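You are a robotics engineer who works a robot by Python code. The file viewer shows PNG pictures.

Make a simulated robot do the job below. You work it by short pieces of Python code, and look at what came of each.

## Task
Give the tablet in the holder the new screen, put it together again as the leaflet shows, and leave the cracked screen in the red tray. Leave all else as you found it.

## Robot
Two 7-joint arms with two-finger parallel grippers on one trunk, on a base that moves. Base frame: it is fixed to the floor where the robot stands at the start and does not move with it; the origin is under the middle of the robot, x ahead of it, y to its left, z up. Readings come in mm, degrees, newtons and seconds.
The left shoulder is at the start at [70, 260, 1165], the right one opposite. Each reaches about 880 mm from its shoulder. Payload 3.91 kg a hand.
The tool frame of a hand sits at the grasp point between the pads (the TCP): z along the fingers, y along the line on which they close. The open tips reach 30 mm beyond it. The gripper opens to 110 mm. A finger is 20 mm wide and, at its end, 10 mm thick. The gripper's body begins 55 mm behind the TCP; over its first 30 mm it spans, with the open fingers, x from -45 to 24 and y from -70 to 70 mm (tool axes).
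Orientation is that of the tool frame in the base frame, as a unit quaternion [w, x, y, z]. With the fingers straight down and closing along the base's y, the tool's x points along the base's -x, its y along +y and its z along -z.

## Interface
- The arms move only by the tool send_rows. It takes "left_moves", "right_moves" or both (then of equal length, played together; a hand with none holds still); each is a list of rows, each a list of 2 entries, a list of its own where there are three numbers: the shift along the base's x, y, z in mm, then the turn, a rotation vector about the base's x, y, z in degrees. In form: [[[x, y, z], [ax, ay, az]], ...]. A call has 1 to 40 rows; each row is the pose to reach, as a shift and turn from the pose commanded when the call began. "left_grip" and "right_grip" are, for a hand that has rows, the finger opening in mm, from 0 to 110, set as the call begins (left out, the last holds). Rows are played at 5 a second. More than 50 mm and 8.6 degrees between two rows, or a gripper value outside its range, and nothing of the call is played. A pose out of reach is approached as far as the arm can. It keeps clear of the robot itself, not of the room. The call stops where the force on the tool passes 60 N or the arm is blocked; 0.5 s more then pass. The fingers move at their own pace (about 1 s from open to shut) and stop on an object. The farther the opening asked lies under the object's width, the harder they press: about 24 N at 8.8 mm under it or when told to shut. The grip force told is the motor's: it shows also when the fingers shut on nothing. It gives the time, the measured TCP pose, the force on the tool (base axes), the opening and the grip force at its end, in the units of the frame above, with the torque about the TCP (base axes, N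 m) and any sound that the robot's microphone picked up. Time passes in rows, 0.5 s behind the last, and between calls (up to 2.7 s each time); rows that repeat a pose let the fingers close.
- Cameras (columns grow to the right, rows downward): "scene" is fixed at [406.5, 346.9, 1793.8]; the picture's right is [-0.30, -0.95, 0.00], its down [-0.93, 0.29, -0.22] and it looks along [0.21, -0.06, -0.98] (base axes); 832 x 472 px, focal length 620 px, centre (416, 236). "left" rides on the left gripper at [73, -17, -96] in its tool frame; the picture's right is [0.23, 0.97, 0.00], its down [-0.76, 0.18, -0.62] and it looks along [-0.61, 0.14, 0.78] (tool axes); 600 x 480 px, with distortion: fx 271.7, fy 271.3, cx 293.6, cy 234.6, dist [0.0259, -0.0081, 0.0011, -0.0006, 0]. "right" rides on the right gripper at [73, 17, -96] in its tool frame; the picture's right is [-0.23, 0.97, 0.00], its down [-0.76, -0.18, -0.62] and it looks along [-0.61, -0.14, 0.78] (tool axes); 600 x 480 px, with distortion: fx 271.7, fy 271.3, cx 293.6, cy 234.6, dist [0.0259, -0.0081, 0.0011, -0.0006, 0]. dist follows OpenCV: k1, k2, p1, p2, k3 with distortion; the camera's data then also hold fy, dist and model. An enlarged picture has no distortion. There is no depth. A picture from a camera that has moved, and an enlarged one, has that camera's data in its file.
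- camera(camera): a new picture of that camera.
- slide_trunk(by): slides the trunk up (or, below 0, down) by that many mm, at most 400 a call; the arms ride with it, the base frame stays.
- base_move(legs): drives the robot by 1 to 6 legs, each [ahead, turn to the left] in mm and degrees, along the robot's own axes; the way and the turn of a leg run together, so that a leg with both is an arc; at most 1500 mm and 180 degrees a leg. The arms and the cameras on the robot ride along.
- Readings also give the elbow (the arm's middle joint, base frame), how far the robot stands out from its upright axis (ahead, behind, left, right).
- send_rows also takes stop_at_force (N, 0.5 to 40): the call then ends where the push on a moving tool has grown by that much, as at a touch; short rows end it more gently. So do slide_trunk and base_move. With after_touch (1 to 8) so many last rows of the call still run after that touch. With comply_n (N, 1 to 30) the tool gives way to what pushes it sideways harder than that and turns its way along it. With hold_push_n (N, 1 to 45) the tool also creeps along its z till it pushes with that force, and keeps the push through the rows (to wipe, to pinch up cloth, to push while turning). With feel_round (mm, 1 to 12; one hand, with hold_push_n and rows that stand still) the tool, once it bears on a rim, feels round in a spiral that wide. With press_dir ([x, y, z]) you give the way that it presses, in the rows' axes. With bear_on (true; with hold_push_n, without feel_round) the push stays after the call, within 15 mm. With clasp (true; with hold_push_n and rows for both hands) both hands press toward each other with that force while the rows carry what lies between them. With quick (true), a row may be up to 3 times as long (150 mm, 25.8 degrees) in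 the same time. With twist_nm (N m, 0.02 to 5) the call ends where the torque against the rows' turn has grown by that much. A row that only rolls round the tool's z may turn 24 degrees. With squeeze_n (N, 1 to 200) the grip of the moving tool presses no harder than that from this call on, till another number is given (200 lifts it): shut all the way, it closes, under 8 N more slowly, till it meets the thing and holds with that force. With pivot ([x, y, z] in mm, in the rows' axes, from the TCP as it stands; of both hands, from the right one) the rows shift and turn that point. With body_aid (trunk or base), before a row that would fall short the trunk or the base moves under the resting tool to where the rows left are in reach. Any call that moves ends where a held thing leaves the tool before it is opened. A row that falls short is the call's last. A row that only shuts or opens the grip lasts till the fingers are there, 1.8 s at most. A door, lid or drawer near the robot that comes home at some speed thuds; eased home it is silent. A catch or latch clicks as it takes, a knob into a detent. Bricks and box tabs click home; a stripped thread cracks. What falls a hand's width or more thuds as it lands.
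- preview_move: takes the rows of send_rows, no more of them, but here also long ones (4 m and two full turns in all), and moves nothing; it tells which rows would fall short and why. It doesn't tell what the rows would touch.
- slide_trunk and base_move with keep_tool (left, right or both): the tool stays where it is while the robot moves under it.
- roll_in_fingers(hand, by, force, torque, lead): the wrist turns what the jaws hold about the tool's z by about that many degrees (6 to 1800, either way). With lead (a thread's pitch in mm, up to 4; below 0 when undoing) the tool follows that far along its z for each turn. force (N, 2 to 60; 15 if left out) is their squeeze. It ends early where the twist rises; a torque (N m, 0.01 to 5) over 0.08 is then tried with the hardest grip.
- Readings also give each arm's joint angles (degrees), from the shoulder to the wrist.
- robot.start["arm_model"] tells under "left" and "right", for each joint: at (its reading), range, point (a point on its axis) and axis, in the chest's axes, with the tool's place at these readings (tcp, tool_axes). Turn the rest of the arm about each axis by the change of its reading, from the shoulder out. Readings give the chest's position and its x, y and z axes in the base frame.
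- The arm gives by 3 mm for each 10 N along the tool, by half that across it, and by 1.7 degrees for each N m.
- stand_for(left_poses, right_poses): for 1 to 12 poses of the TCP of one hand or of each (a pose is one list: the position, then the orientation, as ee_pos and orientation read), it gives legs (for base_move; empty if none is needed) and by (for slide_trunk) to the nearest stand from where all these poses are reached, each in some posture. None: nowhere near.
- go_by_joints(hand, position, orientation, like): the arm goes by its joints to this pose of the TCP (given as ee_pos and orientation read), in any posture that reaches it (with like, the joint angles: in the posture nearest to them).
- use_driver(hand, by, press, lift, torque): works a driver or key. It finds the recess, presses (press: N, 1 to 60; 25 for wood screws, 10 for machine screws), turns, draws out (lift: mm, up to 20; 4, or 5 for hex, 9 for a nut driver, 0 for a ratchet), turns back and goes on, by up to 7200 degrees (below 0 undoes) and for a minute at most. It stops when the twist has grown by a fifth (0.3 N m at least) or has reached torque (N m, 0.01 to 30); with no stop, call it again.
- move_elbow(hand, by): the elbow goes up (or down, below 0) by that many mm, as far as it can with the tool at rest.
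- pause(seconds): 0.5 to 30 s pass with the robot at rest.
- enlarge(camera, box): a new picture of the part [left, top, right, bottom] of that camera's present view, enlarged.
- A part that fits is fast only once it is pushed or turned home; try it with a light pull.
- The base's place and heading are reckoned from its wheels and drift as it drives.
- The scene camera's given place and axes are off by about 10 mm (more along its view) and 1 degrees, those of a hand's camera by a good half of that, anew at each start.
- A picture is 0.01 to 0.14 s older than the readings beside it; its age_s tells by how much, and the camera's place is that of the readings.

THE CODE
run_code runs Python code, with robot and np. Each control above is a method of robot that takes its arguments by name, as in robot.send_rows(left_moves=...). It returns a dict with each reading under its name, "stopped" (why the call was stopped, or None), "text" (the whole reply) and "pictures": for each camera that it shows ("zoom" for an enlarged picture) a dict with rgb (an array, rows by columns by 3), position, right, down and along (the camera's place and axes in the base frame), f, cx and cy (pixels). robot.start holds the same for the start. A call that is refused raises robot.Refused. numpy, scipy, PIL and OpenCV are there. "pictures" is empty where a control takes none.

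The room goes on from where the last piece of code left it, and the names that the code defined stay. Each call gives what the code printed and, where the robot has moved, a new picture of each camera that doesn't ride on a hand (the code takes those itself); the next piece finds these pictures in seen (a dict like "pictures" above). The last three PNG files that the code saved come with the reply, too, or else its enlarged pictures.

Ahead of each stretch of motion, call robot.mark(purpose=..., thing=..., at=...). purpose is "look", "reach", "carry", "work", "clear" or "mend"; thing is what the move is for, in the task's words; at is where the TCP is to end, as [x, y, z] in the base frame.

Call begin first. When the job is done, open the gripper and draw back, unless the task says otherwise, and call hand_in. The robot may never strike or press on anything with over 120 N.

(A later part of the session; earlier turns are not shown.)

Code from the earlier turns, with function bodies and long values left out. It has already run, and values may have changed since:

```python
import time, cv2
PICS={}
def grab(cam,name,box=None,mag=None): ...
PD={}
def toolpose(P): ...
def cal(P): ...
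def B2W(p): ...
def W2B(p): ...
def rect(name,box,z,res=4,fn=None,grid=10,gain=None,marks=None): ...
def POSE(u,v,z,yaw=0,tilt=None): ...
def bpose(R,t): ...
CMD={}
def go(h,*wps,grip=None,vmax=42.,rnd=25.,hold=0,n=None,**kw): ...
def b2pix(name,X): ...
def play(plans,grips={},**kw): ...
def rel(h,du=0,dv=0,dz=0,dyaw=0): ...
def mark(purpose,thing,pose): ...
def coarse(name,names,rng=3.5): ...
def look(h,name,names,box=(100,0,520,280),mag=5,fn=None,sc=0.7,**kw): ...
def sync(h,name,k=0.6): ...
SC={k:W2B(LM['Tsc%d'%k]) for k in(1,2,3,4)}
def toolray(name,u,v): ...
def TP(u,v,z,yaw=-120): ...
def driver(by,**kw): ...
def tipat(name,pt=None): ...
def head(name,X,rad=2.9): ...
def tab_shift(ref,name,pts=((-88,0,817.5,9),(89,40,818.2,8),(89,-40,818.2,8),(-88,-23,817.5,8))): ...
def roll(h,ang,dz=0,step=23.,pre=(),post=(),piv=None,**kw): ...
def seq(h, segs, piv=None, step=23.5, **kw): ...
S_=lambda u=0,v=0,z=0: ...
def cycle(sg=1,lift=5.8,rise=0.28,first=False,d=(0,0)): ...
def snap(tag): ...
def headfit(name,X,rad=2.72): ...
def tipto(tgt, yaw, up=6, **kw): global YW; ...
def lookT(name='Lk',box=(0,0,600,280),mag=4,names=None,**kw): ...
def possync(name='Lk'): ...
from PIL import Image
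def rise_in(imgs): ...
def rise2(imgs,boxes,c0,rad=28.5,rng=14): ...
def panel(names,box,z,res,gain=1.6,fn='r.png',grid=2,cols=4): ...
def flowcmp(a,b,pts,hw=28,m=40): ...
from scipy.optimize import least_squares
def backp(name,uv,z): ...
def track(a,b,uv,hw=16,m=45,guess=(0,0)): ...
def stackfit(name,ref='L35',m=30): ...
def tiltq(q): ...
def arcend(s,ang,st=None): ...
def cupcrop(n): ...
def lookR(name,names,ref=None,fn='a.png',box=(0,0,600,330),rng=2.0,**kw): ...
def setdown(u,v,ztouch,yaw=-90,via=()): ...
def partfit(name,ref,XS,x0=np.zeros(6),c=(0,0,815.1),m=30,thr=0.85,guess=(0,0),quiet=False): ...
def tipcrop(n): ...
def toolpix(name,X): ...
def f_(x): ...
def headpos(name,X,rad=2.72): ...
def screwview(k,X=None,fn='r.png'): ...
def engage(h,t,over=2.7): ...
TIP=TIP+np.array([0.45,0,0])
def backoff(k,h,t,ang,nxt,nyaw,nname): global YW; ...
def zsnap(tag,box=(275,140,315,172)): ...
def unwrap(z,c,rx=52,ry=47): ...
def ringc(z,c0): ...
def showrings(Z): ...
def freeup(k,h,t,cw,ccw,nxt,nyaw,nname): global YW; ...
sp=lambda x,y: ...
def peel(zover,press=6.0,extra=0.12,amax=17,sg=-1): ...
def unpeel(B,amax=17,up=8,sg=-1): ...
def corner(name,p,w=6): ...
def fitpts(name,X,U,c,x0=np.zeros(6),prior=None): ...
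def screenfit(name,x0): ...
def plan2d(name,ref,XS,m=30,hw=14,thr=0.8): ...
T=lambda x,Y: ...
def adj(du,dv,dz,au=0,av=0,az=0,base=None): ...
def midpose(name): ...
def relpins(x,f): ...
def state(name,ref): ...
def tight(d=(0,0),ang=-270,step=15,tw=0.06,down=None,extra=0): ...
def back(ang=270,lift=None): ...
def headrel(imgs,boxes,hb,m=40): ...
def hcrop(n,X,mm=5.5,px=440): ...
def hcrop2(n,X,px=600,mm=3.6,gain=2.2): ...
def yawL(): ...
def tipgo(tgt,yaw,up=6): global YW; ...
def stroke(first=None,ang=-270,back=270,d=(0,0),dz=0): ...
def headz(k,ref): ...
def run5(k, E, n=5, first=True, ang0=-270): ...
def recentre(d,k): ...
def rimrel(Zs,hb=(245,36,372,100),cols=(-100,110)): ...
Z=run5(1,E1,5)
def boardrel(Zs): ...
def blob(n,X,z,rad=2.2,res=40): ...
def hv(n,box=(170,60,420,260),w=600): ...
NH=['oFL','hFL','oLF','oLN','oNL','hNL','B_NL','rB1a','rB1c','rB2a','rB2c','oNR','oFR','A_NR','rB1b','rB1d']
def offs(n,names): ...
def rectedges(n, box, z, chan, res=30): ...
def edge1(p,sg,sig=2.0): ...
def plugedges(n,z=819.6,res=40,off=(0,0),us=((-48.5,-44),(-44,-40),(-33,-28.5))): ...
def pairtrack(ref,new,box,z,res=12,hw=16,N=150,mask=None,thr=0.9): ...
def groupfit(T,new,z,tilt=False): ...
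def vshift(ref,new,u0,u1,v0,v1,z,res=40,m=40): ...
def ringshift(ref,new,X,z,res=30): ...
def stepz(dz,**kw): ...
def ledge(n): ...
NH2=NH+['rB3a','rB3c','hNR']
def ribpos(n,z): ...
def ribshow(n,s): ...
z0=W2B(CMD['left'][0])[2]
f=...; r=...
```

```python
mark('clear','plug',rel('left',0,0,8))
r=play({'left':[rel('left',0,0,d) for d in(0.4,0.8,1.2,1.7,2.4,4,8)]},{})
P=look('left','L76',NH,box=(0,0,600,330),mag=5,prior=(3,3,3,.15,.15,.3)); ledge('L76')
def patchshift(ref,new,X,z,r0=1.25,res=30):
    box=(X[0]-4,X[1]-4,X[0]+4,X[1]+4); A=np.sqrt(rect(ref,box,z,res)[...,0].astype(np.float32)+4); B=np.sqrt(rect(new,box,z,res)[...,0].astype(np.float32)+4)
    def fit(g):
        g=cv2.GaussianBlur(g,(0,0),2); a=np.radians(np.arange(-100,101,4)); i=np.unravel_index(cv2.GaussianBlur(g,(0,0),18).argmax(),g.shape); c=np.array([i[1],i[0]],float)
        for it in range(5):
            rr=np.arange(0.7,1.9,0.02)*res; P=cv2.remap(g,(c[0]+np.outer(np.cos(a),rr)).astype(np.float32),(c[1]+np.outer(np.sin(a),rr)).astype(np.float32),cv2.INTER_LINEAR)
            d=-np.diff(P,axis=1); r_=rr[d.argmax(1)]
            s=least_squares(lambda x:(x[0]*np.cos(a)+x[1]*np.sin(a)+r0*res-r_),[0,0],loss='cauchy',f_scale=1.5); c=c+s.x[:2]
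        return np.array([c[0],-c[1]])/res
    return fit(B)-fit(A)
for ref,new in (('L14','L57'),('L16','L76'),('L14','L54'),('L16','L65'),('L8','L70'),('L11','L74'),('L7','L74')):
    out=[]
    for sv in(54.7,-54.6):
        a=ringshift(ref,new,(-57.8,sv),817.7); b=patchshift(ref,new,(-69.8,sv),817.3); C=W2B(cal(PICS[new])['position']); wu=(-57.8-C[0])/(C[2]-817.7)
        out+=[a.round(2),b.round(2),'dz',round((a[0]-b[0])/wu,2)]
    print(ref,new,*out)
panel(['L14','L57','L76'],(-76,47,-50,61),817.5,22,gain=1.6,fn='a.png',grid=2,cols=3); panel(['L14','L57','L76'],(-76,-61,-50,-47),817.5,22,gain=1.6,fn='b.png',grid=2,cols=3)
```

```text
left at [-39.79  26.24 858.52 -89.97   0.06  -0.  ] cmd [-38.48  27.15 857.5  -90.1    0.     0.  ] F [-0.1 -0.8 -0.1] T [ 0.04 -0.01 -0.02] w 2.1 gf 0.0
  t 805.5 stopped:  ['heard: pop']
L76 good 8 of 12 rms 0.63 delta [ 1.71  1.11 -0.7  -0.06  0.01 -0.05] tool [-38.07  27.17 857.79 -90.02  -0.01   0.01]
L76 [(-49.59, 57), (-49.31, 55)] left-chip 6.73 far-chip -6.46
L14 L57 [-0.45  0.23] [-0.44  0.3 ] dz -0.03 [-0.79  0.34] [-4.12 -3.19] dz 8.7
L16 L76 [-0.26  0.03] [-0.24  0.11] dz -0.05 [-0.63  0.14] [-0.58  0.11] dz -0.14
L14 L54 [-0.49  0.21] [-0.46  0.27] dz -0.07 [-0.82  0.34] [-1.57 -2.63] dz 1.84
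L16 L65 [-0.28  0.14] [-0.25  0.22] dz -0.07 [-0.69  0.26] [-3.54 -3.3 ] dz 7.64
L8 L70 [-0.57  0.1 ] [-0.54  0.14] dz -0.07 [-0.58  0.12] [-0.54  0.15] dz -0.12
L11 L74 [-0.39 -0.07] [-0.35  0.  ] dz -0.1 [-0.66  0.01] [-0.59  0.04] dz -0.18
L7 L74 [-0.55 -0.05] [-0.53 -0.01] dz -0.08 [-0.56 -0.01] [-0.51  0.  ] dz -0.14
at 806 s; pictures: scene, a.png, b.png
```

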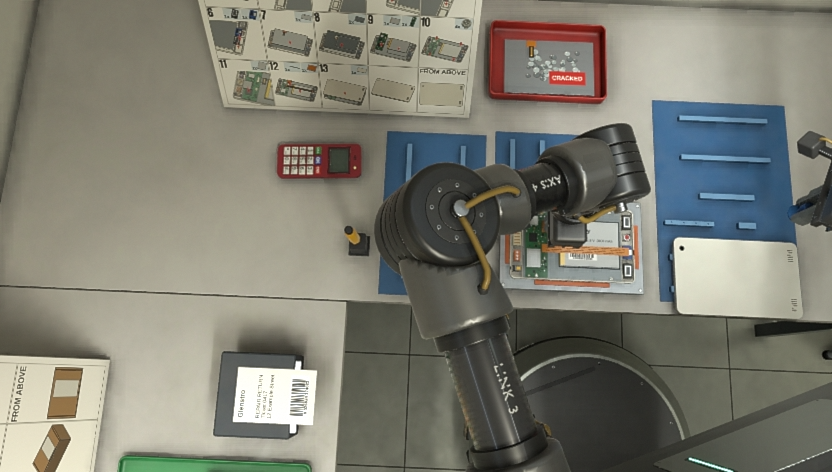

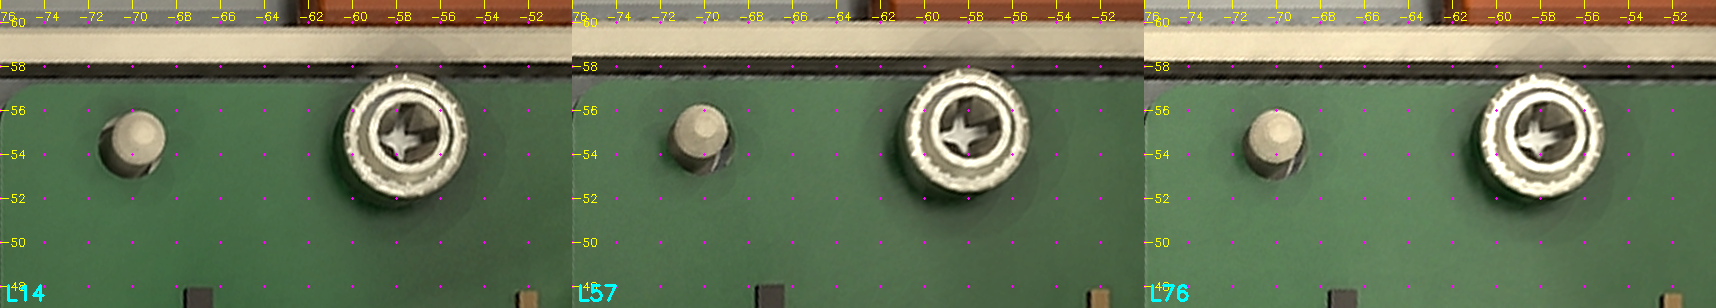

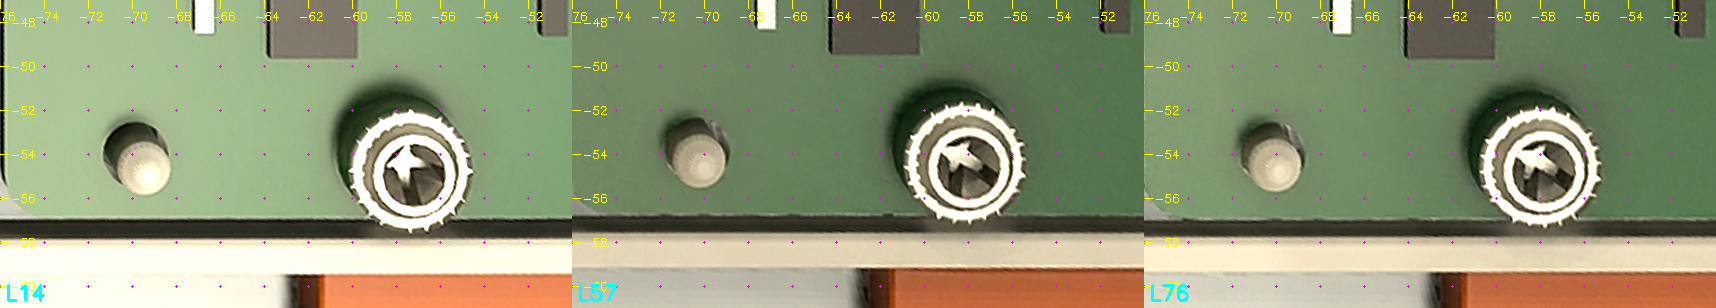

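```python
ledge('L75'); sync('left','L76',0.0)
mark('mend','plug',POSE(-38.3,27.0,850.1,-90.1))
z0=W2B(CMD['left'][0])[2]
r=play({'left':[rel('left',0,-0.3*min(1,(i+1)/2),z-z0) for i,z in enumerate((855.5,852.8,851.4,850.9))]},{})
P=look('left','L77',NH,box=(0,0,600,330),mag=5,prior=(3,3,3,.15,.15,.3)); ledge('L77'); sync('left','L77',0.0); z0=W2B(CMD['left'][0])[2]
r=play({'left':[rel('left',0,dv,z-z0) for dv,z in((0,850.3),(0.1,849.9),(0.2,849.5),(0.3,849.5),(0.3,849.5),(0.3,849.9),(0.3,850.3),(0.3,850.7),(0.3,851.2),(0.3,852),(0.3,853.5))]},{})
print(r['text'].split('\n')[-1])
P=look('left','L78',NH,box=(0,0,600,330),mag=5,prior=(3,3,3,.15,.15,.3)); ledge('L78')
Image.fromarray(hv('L78',(210,110,380,246),700)).save('a.png')
```

```text
L75 [(-49.66, 48)] left-chip 6.7 far-chip -5.98
left at [-38.03  26.67 850.18 -90.12  -0.07   0.  ] cmd [-38.07  26.87 850.9  -90.1    0.     0.  ] F [ 0.5 -0.7  0.5] T [-0.02  0.    0.03] w 2.1 gf 0.1
  t 806.5 stopped:  []
L77 good 8 of 11 rms 1.06 delta [-0.54 -0.31  1.11  0.01  0.05  0.1 ] tool [-38.68  26.49 851.23 -90.02  -0.06   0.05]
L77 [(-49.61, 54)] left-chip 6.73 far-chip -6.48
left at [-37.41  28.33 852.   -90.05  -0.08  -0.02] cmd [-38.68  26.79 853.5  -90.1    0.     0.  ] F [ 0.  -0.1  0.3] T [ 0.03 -0.01 -0.01] w 2.1 gf 0.1
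  t 809.0 stopped:  []
chest axes: [[0.9989, 0.0459, -0.0001], [-0.0459, 0.9989, 0.0001], [0.0001, -0.0001, 1.0]]
L78 good 7 of 11 rms 0.76 delta [-1.15 -1.47  0.96 -0.02 -0.02  0.02] tool [-38.52  26.85 852.98 -90.03  -0.1   -0.04]
L78 [(-49.64, 52), (-49.34, 51)] left-chip 6.68 far-chip -6.0
at 809 s; pictures: scene, a.png
```

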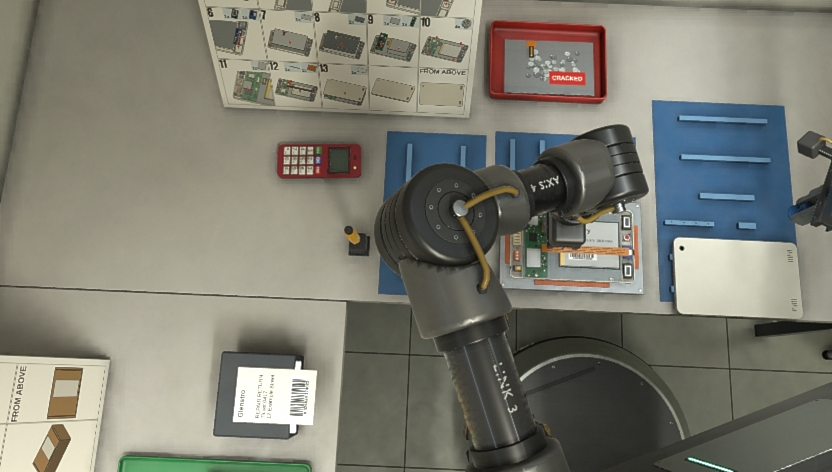

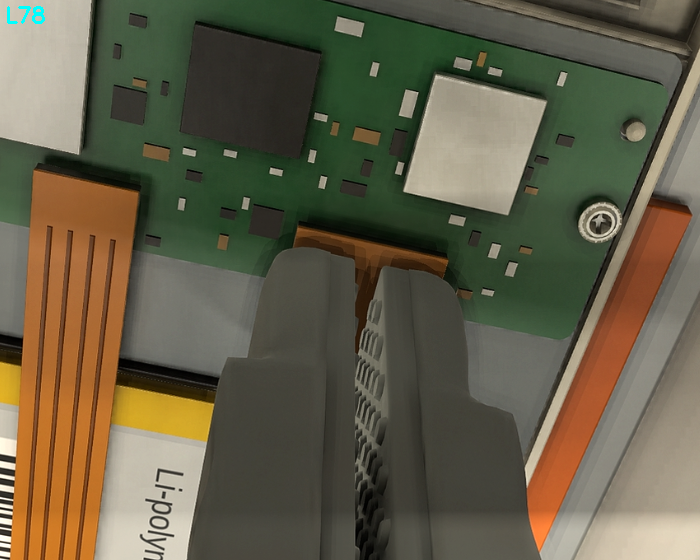

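```python
sync('left','L78',0.0); z0=W2B(CMD['left'][0])[2]
r=play({'left':[rel('left',0,0,z-z0) for z in(851.6,850.6,850.0,849.6,849.6,849.6)]},{}); print(r.get('left_mean force'))
for i in range(3):
    if r.get('heard'): break
    r,f=stepz(-0.4)
P=look('left','L79',NH,box=(0,0,600,330),mag=5,prior=(3,3,3,.15,.15,.3)); ledge('L79')
Image.fromarray(hv('L79',(210,110,380,246),700)).save('a.png')
```

```text
left at [-37.85  26.3  850.2  -90.03  -0.02  -0.  ] cmd [-38.52  26.85 849.6  -90.1    0.     0.  ] F [0.5 1.2 1.1] T [ 0.03  0.01 -0.02] w 2.1 gf 0.2
  t 810.2 stopped:  ['heard: snap']
[0.55, -0.28, 0.34]
L79 good 7 of 11 rms 0.64 delta [-0.5   0.16  0.01 -0.04 -0.03  0.01] tool [-38.31  26.41 850.23 -90.02  -0.05  -0.03]
L79 [(-49.59, 56)] left-chip 6.74 far-chip -5.99
at 810 s; pictures: scene, a.png
```

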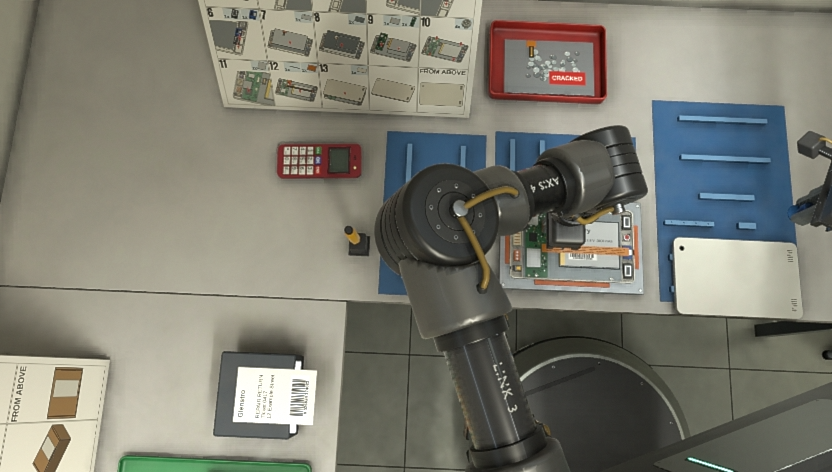

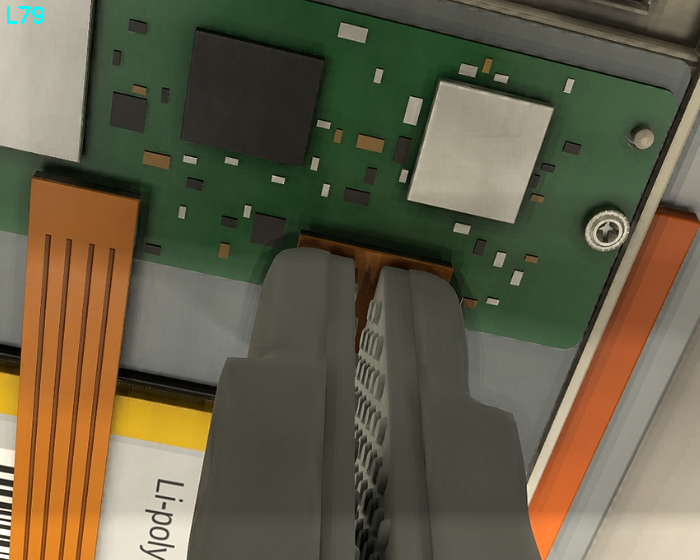

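```python
mark('clear','plug',rel('left',0,0,8))
r=play({'left':[rel('left',0,0,d) for d in(0.5,1.0,1.6,2.6,4.5,8)]},{})
P=look('left','L80',NH,box=(0,0,600,330),mag=5,prior=(3,3,3,.15,.15,.3)); ledge('L80')
Image.fromarray(hv('L80',(210,110,380,246),700)).save('a.png')
```

```text
left at [-38.85  26.67 858.19 -90.     0.04   0.1 ] cmd [-38.52  26.85 857.6  -90.1    0.     0.  ] F [-0.6  0.2 -0.5] T [0.01 0.03 0.  ] w 2.1 gf 0.0
  t 811.8 stopped:  []
L80 good 9 of 12 rms 0.67 delta [ 0.85  0.41  0.36 -0.03  0.04 -0.  ] tool [-38.07  27.02 858.48 -90.     0.01   0.14]
L80 [(-49.51, 61), (-49.24, 52)] left-chip 6.77 far-chip -5.99
at 812 s; pictures: scene, a.png
```

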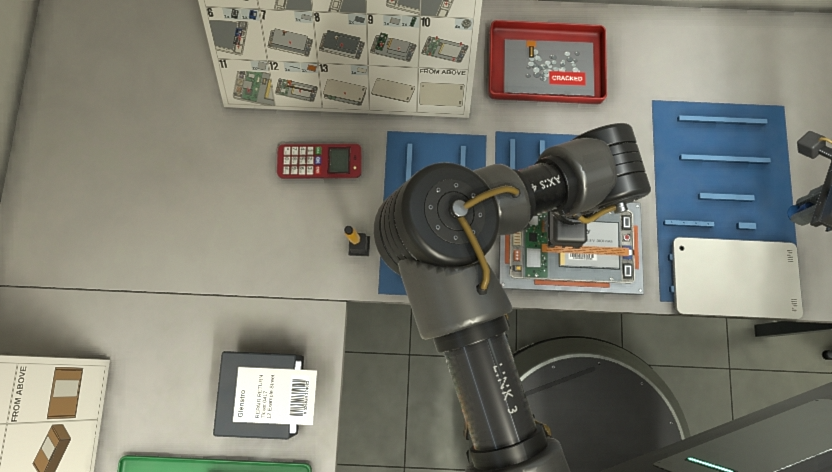

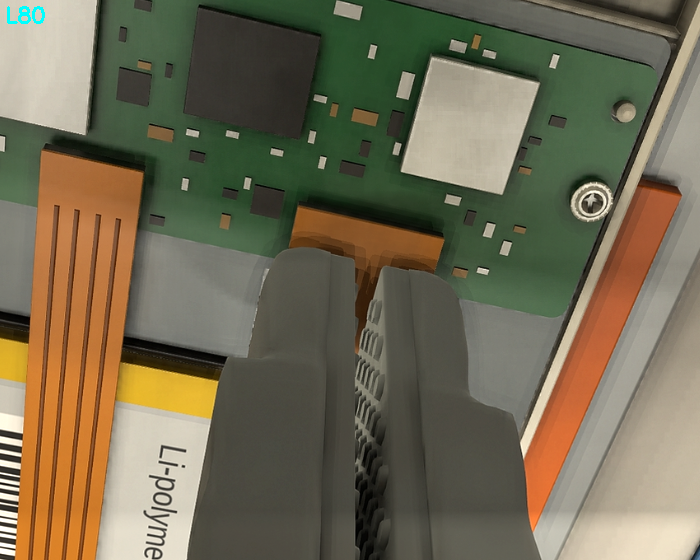

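```python
sync('left','L80',0.5)
mark('work','board',POSE(-39.3,-33,848.1,-90.1))
r=go('left',POSE(-39.3,-32.5,858,-90.1),POSE(-39.3,-33,849.6,-90.1),vmax=22,rnd=4)
P=look('left','L81',NH2,box=(0,0,600,330),mag=4,prior=(3,3,3,.15,.15,.3)); sync('left','L81',0.0); z0=W2B(CMD['left'][0])[2]
r=play({'left':[rel('left',0,0,z-z0) for z in(848.3,847.3,846.4,846.4,846.4)]},{}); print(r.get('left_mean force'))
P=look('left','L82',NH2,box=(0,0,600,330),mag=4,prior=(3,3,3,.15,.15,.3))
Image.fromarray(hv('L82',(210,110,420,246),900)).save('a.png')
```

```text
left at [-39.1  -32.53 848.28 -90.03  -0.05   0.08] cmd [-39.3 -33.  849.6 -90.1   0.    0. ] F [-0.2  0.3  0.3] T [0.03 0.   0.  ] w 2.1 gf 0.0
  t 813.1 stopped:  []
L81 good 6 of 12 rms 0.27 delta [ 0.06 -1.42  0.58  0.02 -0.05  0.07] tool [-38.97 -33.84 848.93 -89.96  -0.03   0.03]
left at [-39.46 -34.27 846.06 -90.06  -0.08   0.01] cmd [-38.97 -33.84 846.4  -90.1    0.     0.  ] F [-0.4  0.3 -0.6] T [0.   0.   0.02] w 2.1 gf 0.0
  t 814.2 stopped:  ['heard: pop']
[-0.04, -0.05, -0.07]
L82 good 8 of 13 rms 1.03 delta [-0.07  0.16  0.41  0.2  -0.03 -0.1 ] tool [-39.45 -33.9  846.57 -90.15   0.12  -0.02]
at 814 s; pictures: scene, a.png
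```

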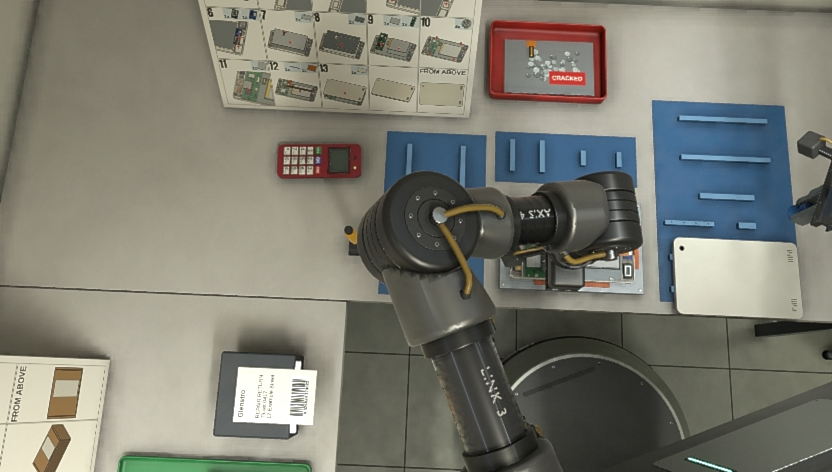

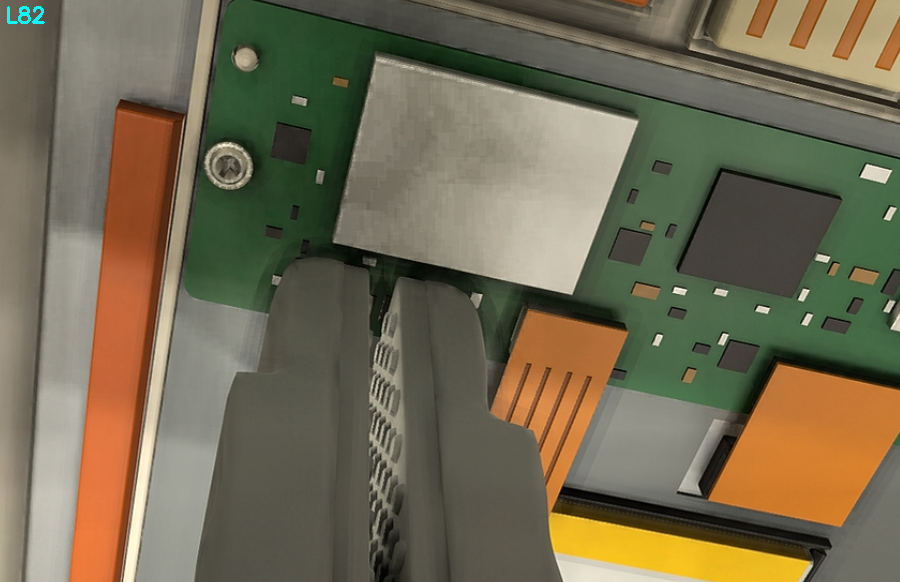

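```python
for n in('L81','L82'):
    ledge(n); ribpos(n,820.1)
Tb=pairtrack('L81','L82',(-80,-58,-40,58),816.8,mask=lambda X:-75<X[0]<-41 and abs(X[1])<50 and not(X[0]>-53 and (X[1]<-1 or 15<X[1]<39))); print(' board',end=''); groupfit(Tb,'L82',816.8); groupfit(Tb,'L82',816.8,True)
Tf=pairtrack('L81','L82',(-106,-66,-72,66),815.5,mask=lambda X:-100<X[0]<-79 and abs(X[1])<57); print(' modules',end=''); groupfit(Tf,'L82',815.5)
for nm,box,z in (('plug',(-54,12,-22,42),819.6),('ribbon',(-54,-21,-34,1),820.1),('pocket',(-28,30,-12,44),817.3),('window',(-43,10,-33,20),815.1)):
    T=pairtrack('L81','L82',box,z,res=20,hw=20,N=8); print(nm,T.round(2).tolist())
panel(['L81','L82'],(-80,-62,-10,62),817.3,9,gain=1.5,fn='b.png',grid=10,cols=2)
```

```text
L81 [(-49.54, 40), (-49.21, 104)] left-chip 6.76 far-chip -6.03
L81 left -49.66 far -3.05 far at u20 -2.26 shield edge -51.87
L82 [(-50.01, 41), (-49.69, 115)] left-chip 6.64 far-chip -6.07
L82 left -50.22 far -3.23 far at u20 -2.31 shield edge -52.48
 board  n 94 centre [-60.  17.] du dv dz yaw [-0.36 -0.07 -0.14 -0.23] sd dz 0.009 res 0.008
  n 94 centre [-60.  17.] du dv dz yaw [-0.33 -0.03 -0.24 -0.18  0.    0.  ] sd dz 0.005 res 0.004
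 modules  n 74 centre [-90.   2.] du dv dz yaw [-0.39  0.04 -0.19 -0.2 ] sd dz 0.009 res 0.011
plug [[-45.4, 38.5, -0.37, -0.23, 0.99], [-27.9, 15.85, -0.51, -0.27, 0.99]]
ribbon [[-44.05, -2.9, -0.56, -0.18, 0.99], [-42.25, -13.4, -0.58, -0.18, 0.98], [-42.25, -8.0, -0.56, -0.19, 0.99], [-42.25, -5.4, -0.54, -0.19, 0.99]]
pocket [[-20.75, 36.8, -0.36, -0.26, 0.98], [-20.15, 39.1, -0.33, -0.25, 0.99], [-21.85, 39.15, -0.36, -0.24, 0.99], [-18.7, 37.85, -0.33, -0.24, 0.99], [-23.1, 38.05, -0.35, -0.23, 1.0], [-17.95, 38.25, -0.33, -0.24, 1.0], [-25.9, 38.45, -0.23, -0.08, 0.99]]
window [[-35.0, 17.45, -0.41, -0.21, 0.99], [-37.1, 15.15, -0.46, -0.21, 0.98], [-37.0, 16.1, -0.48, -0.12, 0.99]]
at 814 s; pictures: b.png
```

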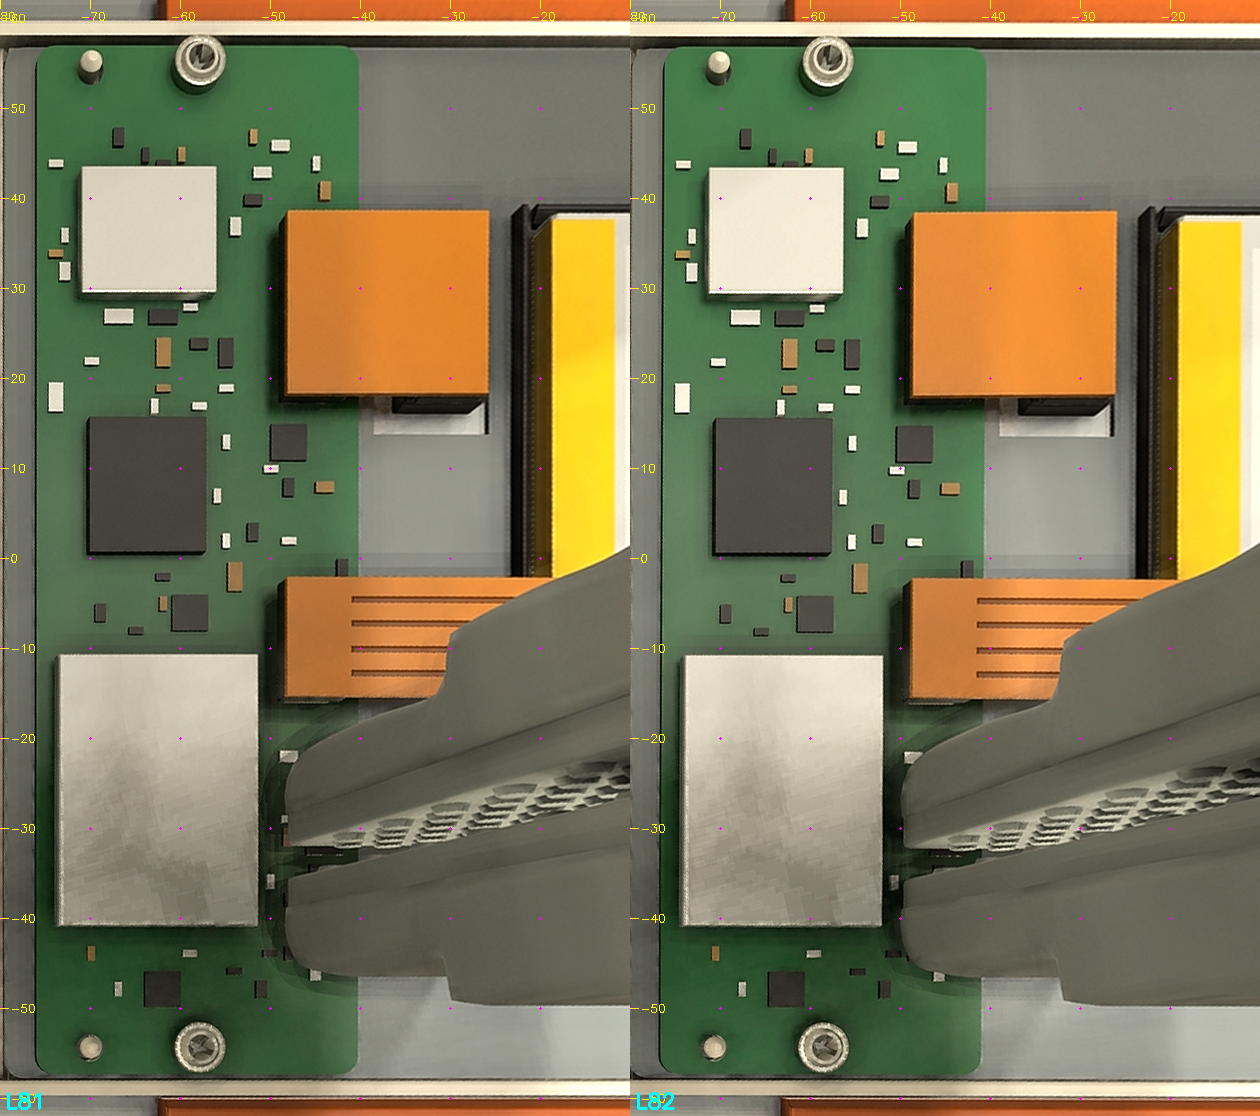

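```python
def regboard(ref,new):
    # refine the camera of a picture so that the board's marks fall where they do in ref
    old=PD[new].copy()
    for it in range(2):
        T=pairtrack(ref,new,(-80,-58,-40,58),816.7,mask=lambda X:-75<X[0]<-50.5 and abs(X[1])<50 and not(-73<X[0]<-54 and (-1.5<X[1]<18 or 26<X[1]<46)) and not(X[1]<-8.5 and X[1]>-43),thr=0.85,N=200)
        X=np.c_[T[:,:2],np.full(len(T),816.7)]; uv=b2pix(new,np.c_[T[:,:2]+T[:,2:4],X[:,2]]); e0=PD[new].copy()
        def f(x):
            PD[new]=e0+x; return np.r_[(b2pix(new,X)-uv).ravel(),(PD[new][3:]-old[3:])*np.array([3,3,0.1])]
        s=least_squares(f,np.zeros(6),loss='soft_l1',f_scale=0.3,diff_step=None,x_scale=0.1); PD[new]=e0+s.x
    return old,len(T),np.median(abs(s.fun))
def pedge(n):
    res=40; z=819.6; R_=lambda box:rect(n,box,z,res).astype(np.float32); ch=lambda im:im[...,0]-im[...,2]
    cen=lambda p,sg:(lambda d:(d*np.arange(len(d))).sum()/d.sum()+0.5)(np.clip(sg*np.diff(cv2.GaussianBlur(p.reshape(-1,1),(0,0),1.5).ravel()),0,None)**3)
    l=[-50.4+cen(ch(R_((-50.4,a,-48.8,b))).mean(0),1)/res for a,b in((19,26),(28,35))]
    fa=[38.2-cen(ch(R_((a,36,b,38.2))).mean(1),1)/res for a,b in((-48.6,-47.2),(-44,-41.8))]
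    ne=[18.2-cen(ch(R_((a,15.9,b,18.2))).mean(1),-1)/res for a,b in((-48.6,-47.2),(-33,-29))]
    r_=[-28.4+cen(ch(R_((-28.4,a,-26,b))).mean(0),-1)/res for a,b in((19,26),(28,35))]
    return np.round(l+fa+ne+r_,2)
SAVE={}
for n in ['L14','L57','L59','L65','L75','L76','L78','L80','L8','L11','L69','L70','L71','L73','L74','L81','L82']:
    if n!='L14':
        ref='L14' if n not in('L81','L82') else 'L14'
        try: SAVE[n],k,e=regboard(ref,n)
        except Exception as ex: print(n,ex); continue
    else: k,e=0,0
    print(n,k,round(e,2),'left,left,far,far,near,near,right,right',pedge(n))
for n in SAVE: SAVE[n],PD[n]=PD[n].copy(),SAVE[n]
```

```text
L14 0 0 left,left,far,far,near,near,right,right [-49.43 -49.44  37.12  37.14  17.11  17.15 -27.16 -27.19]
L57 38 0.06 left,left,far,far,near,near,right,right [-49.4  -49.42  36.96  37.    16.97  17.03 -26.98 -27.01]
L59 38 0.08 left,left,far,far,near,near,right,right [-49.43 -49.44  37.11  37.52  17.11  17.56 -27.48 -27.1 ]
L65 38 0.05 left,left,far,far,near,near,right,right [-49.42 -49.43  37.12  37.    17.12  16.83 -27.31 -27.18]
L75 38 0.07 left,left,far,far,near,near,right,right [-49.54 -49.54  37.17  36.79  17.06  18.07 -27.14 -27.01]
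L76 38 0.07 left,left,far,far,near,near,right,right [-49.44 -49.43  36.64  37.34  16.64  16.75 -27.06 -27.88]
L78 38 0.05 left,left,far,far,near,near,right,right [-49.51 -49.5   37.11  37.22  17.08  16.89 -27.51 -26.94]
L80 38 0.05 left,left,far,far,near,near,right,right [-49.42 -49.41  37.12  37.08  17.1   17.31 -27.26 -27.44]
L8 33 0.21 left,left,far,far,near,near,right,right [-49.35 -49.37  37.03  37.06  17.    17.94 -28.24 -27.2 ]
L11 31 0.16 left,left,far,far,near,near,right,right [-49.34 -49.35  37.04  37.06  16.95  17.07 -27.17 -27.2 ]
L69 28 0.14 left,left,far,far,near,near,right,right [-49.39 -49.38  37.05  37.07  16.97  17.07 -27.15 -27.17]
L70 26 0.17 left,left,far,far,near,near,right,right [-49.47 -49.47  36.99  37.07  16.9   17.13 -27.05 -27.03]
L71 29 0.16 left,left,far,far,near,near,right,right [-49.42 -49.43  37.    37.06  16.92  17.28 -27.05 -27.07]
L73 29 0.15 left,left,far,far,near,near,right,right [-49.44 -49.44  37.01  37.07  16.92  17.13 -27.03 -27.05]
L74 29 0.15 left,left,far,far,near,near,right,right [-49.43 -49.43  37.01  37.07  16.92  17.11 -27.04 -27.06]
L81 25 0.16 left,left,far,far,near,near,right,right [-49.3  -49.32  37.01  37.03  16.9   17.02 -27.23 -27.25]
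L82 24 0.14 left,left,far,far,near,near,right,right [-49.38 -49.4   36.93  37.    16.83  17.08 -27.11 -27.12]
at 814 s; pictures: none, as the robot has not moved
```

```python
R_,t_=toolpose(PICS['L81']); CMD['left']=(B2W([-39.1,-33.9,846.5]),CMD['left'][1])
pre=POSE(-345.3+0.866*36,-15.2+0.5*36,895.6,-60)
mark('mend','screwdriver',POSE(-345.3,-15.2,895.4,-60))
r=play({'left':[rel('left',0,0,d) for d in(2,7,14)]},{})
r=go('left',POSE(-50,-32,880,-89),POSE(-255,30,896,-62),pre,grip=32,vmax=42,rnd=25,squeeze_n=200)
NS=['t_NL','t_NR','A_NL','A_NR','hNL','A_FL','rA1a','rA1c','rA1b','rA1d','rA2a','rA2c']
P=look('left','L83',NS,box=(0,0,600,330),mag=4,fn='a.png',sc=0.6,prior=(3,3,3,.15,.15,.3))
grab('scene','S16',box=[320,205,400,275],mag=6)
panel(['S0','S16'],(-375,-45,-315,15),900,10,gain=1.6,fn='b.png',grid=5,cols=2)
```

```text
left at [-38.46 -34.61 861.35 -89.97  -0.03  -0.05] cmd [-39.1 -33.9 860.5 -90.1   0.    0. ] F [ 0.1  0.9 -1. ] T [ 0.01 -0.01  0.01] w 2.1 gf 0.0
  t 815.4 stopped:  []
left at [-315.34    3.07  895.57  -60.19   -0.04   -0.  ] cmd [-314.12    2.8   895.6   -60.      0.      0.  ] F [ 0.4 -0.5 -0.2] T [-0.01 -0.   -0.01] w 32.1 gf 0.1
  t 817.9 stopped:  []
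L83 good 8 of 9 rms 1.0 delta [ 0.75 -0.63  0.85 -0.01  0.08  0.04] tool [-314.76    2.46  896.33  -60.14   -0.05    0.08]
at 818 s; pictures: scene, a.png, b.png
```

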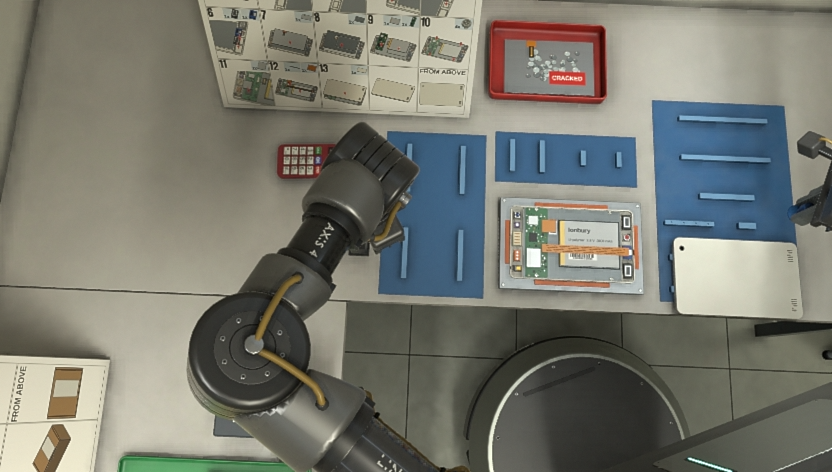

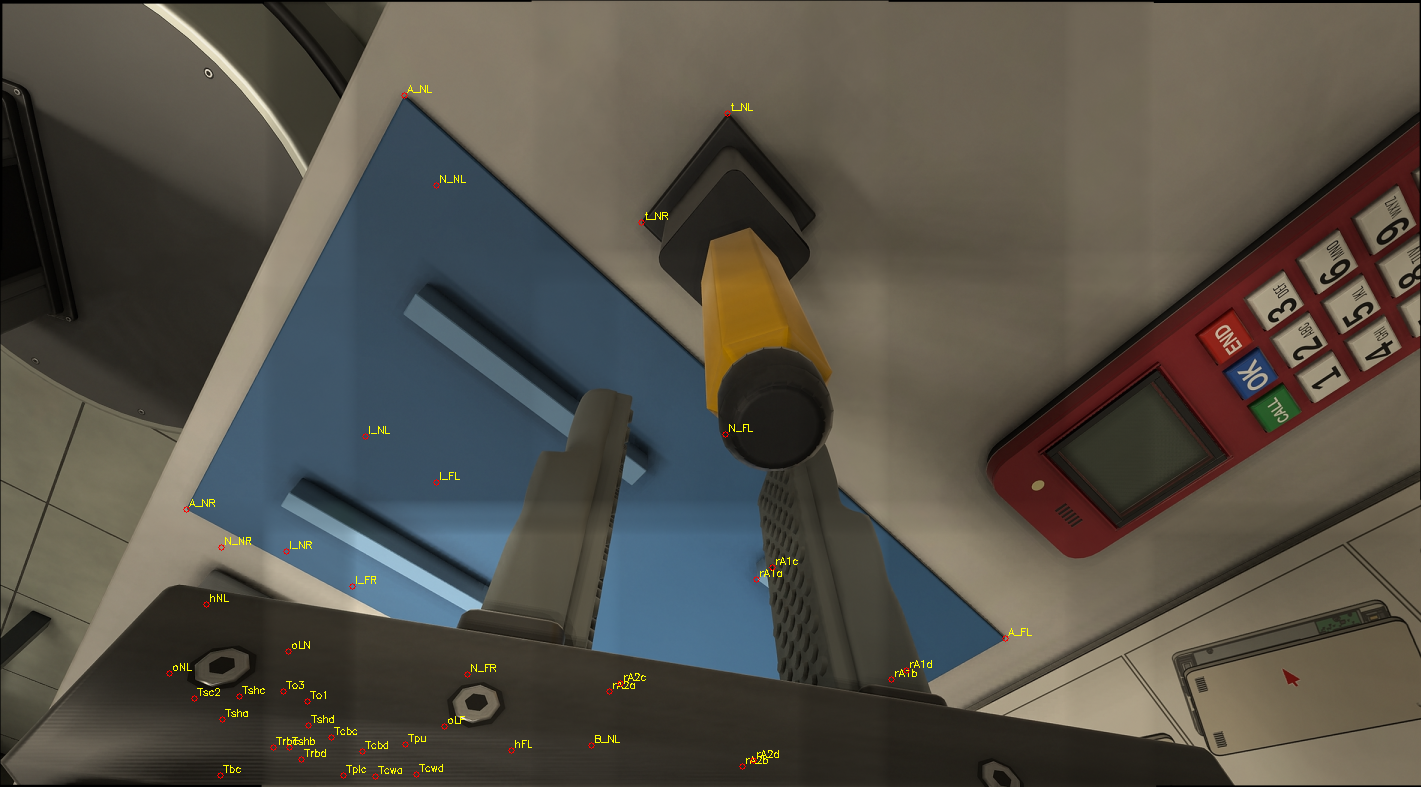

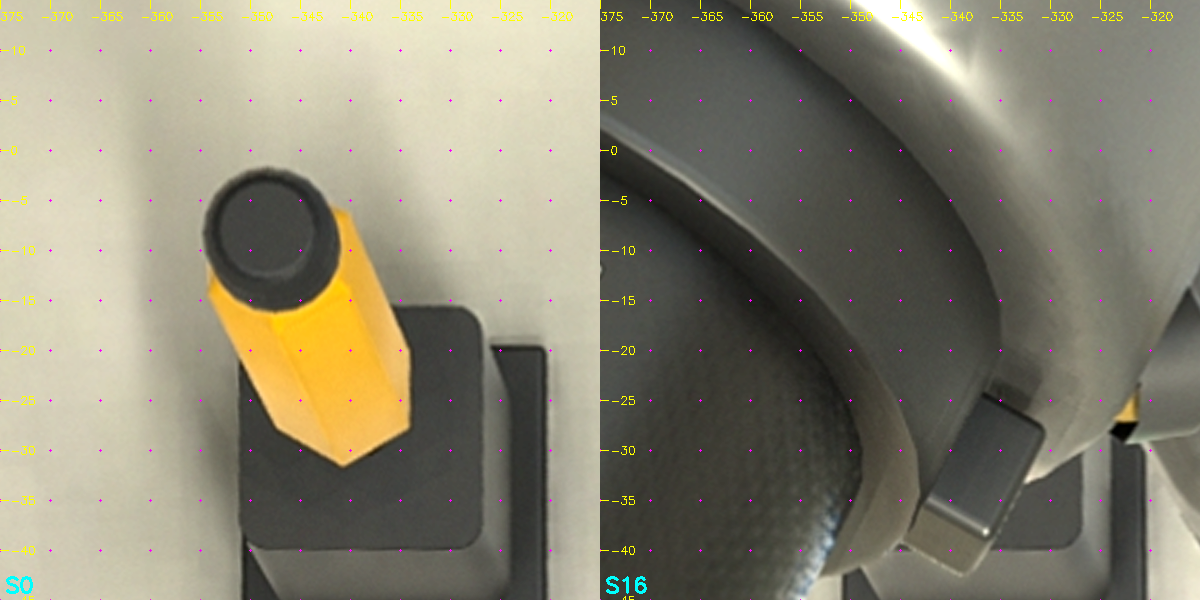

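```python
for z in(926,930,934): print(z,backp('L83',np.array([777,424])/0.6,z).round(1))
sync('left','L83',0.6)
tg=POSE(-345.6,-15.3,895.2,-60)
r=go('left',tg,vmax=14)
P=look('left','L84',NS,box=(0,0,600,330),mag=4,prior=(3,3,3,.15,.15,.3)); b=bpose(*toolpose(PICS['L84'])); sync('left','L84',0.6)
q=tg if np.abs(b[:3]-[-345.6,-15.3,895.2]).max()>0.6 else CMD['left']
r=play({'left':[q]*5},{'left':0},squeeze_n=200)
P=look('left','L85',NS,box=(0,0,600,330),mag=4,prior=(3,3,3,.15,.15,.3))
Image.fromarray(np.hstack([hv(n,(230,110,360,300),500) for n in('L84','L85','L50')])).save('a.png')
```

```text
926 [-348.7  -16.4  926. ]
930 [-349.9  -18.2  930. ]
934 [-351.1  -20.   934. ]
left at [-346.18  -15.53  895.48  -60.09   -0.09    0.05] cmd [-345.6  -15.3  895.2  -60.     0.    -0. ] F [-0.7 -0.2  0.6] T [-0.03 -0.01 -0.02] w 32.1 gf 0.1
  t 819.1 stopped:  []
L84 good 5 of 7 rms 0.68 delta [ 0.52  0.19 -0.56  0.05  0.03 -0.05] tool [-345.66  -15.3   894.94  -60.14   -0.03    0.07]
left at [-346.18  -15.51  895.39  -60.09   -0.08    0.05] cmd [-345.66  -15.3   894.94  -60.08   -0.02    0.04] F [-1.   0.2  0.4] T [0.04 0.03 0.02] w 13.3 gf 24.1
  t 820.7 stopped:  []
L85 good 4 of 6 rms 0.48 delta [ 0.12  0.15 -0.17  0.03 -0.01 -0.05] tool [-345.99  -15.36  895.26  -60.14   -0.05    0.03]
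at 821 s; pictures: scene, a.png
```

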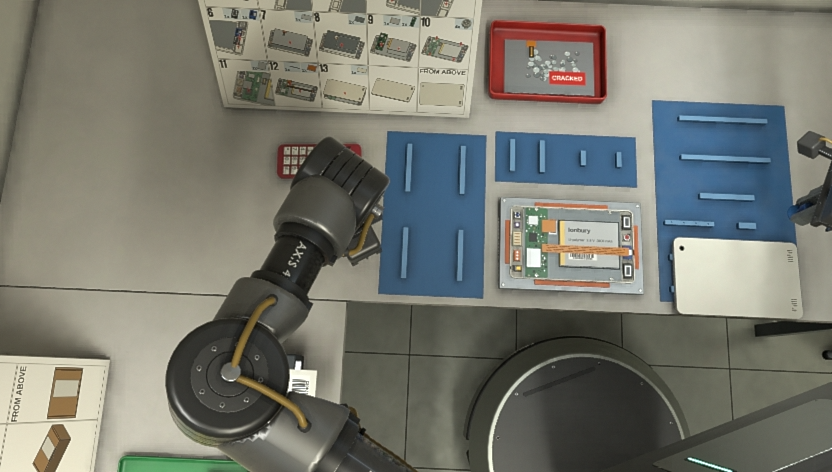

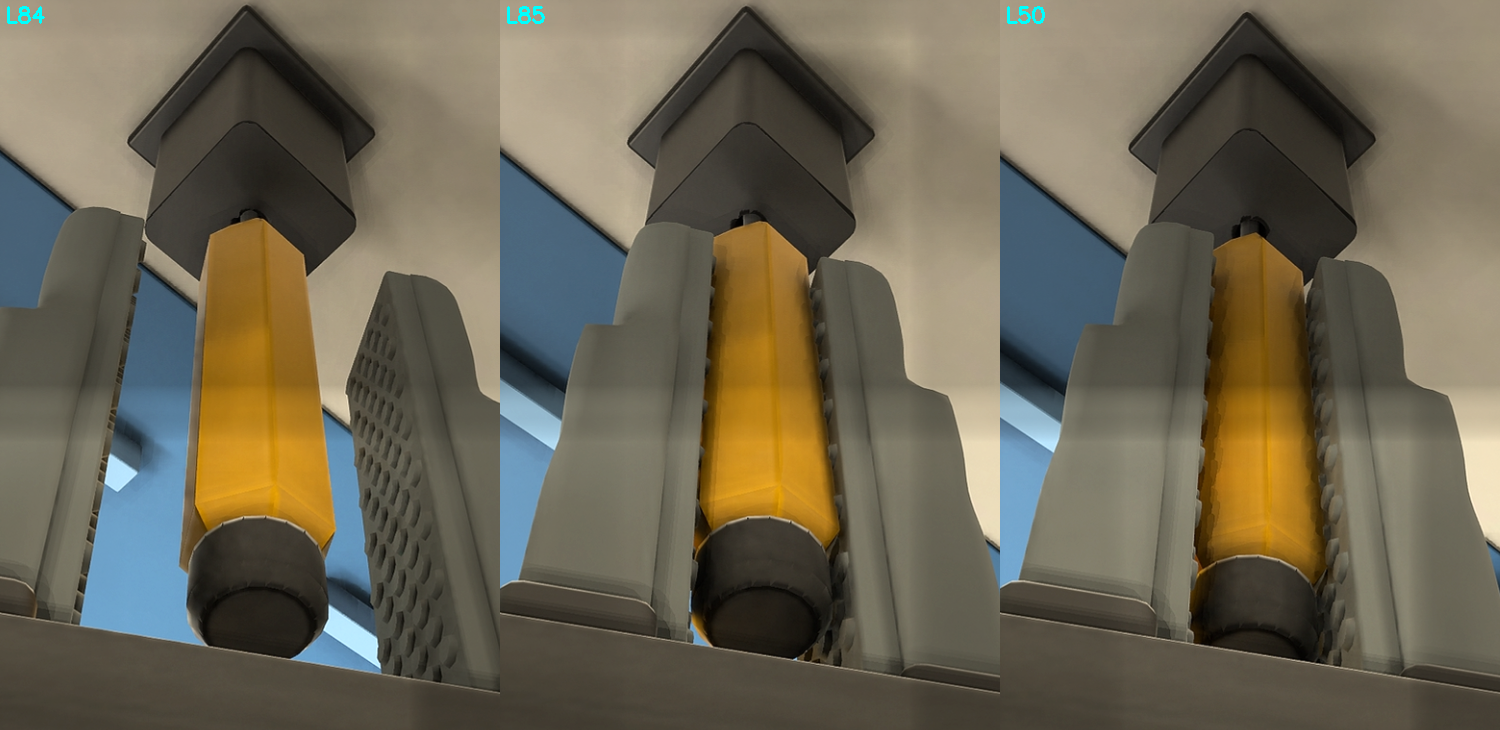

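```python
sync('left','L85',0.6); TIP0=TIP.copy(); TIP=np.array([-1.0,0.15,96.4])
mark('mend','screw (near left)',TP(-58.2,-54.3,821,175))
cur=W2B(CMD['left'][0]+CMD['left'][1]@TIP); tgt=np.array([-58.2,-54.35,821.6]); n=13
v=np.minimum(1,np.minimum(np.arange(1,n+1),n+1-np.arange(1,n+1))*0.3); f=np.cumsum(v)/v.sum()
ps=[rel('left',0,0,d) for d in(3,10,20,32,44)]
for s in f:
    z=np.interp(s,[0,0.025,0.1,0.5,1],[cur[2]+44,cur[2]+52,855,850,829]); ps.append(TP(*(cur+(tgt-cur)*s)[:2],z,-60+(-185+60)*s))
ps+=[TP(tgt[0],tgt[1],824.5,-185),TP(*tgt,-185)]
r=play({'left':ps},{},quick=True); YW=-185
SCR=['oNL','hNL','oLN','oLF','hFL','oFL','oNR','oFR','hFR','hNR','B_NL','A_NR','rB1a','rB1c','rB2a','rB2c','rA2a','rA2c','B_NR']
lookT(fn='a.png'); z1=zsnap('new'); Image.fromarray(np.hstack([z1,Z[-1]])).save('b.png')
h=headpos('Lk',SC[2]+[-0.6,0.1,-0.1]); h,t=screwview(2,h)
```

```text
left at [-58.25 -52.71 916.11 175.18  -0.19  -0.35] cmd [-58.26 -53.34 918.   175.     0.     0.  ] F [ 0.5 -0.2 -0.6] T [ 0.   -0.03 -0.04] w 13.3 gf 24.0
  t 825.0 stopped:  []
Lk good 5 of 6 rms 0.72 delta [ 0.38 -0.23  0.92 -0.   -0.02  0.05] tool [-57.78 -52.94 917.05 175.23  -0.2   -0.37]
tip [-57.09 -54.28 820.65]
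head [-58.18 -54.42] 107.9
head [-58.18 -54.42] 107.8
head - tip [-1.09 -0.13 -3.05]
at 825 s; pictures: scene, a.png, b.png, r.png
```

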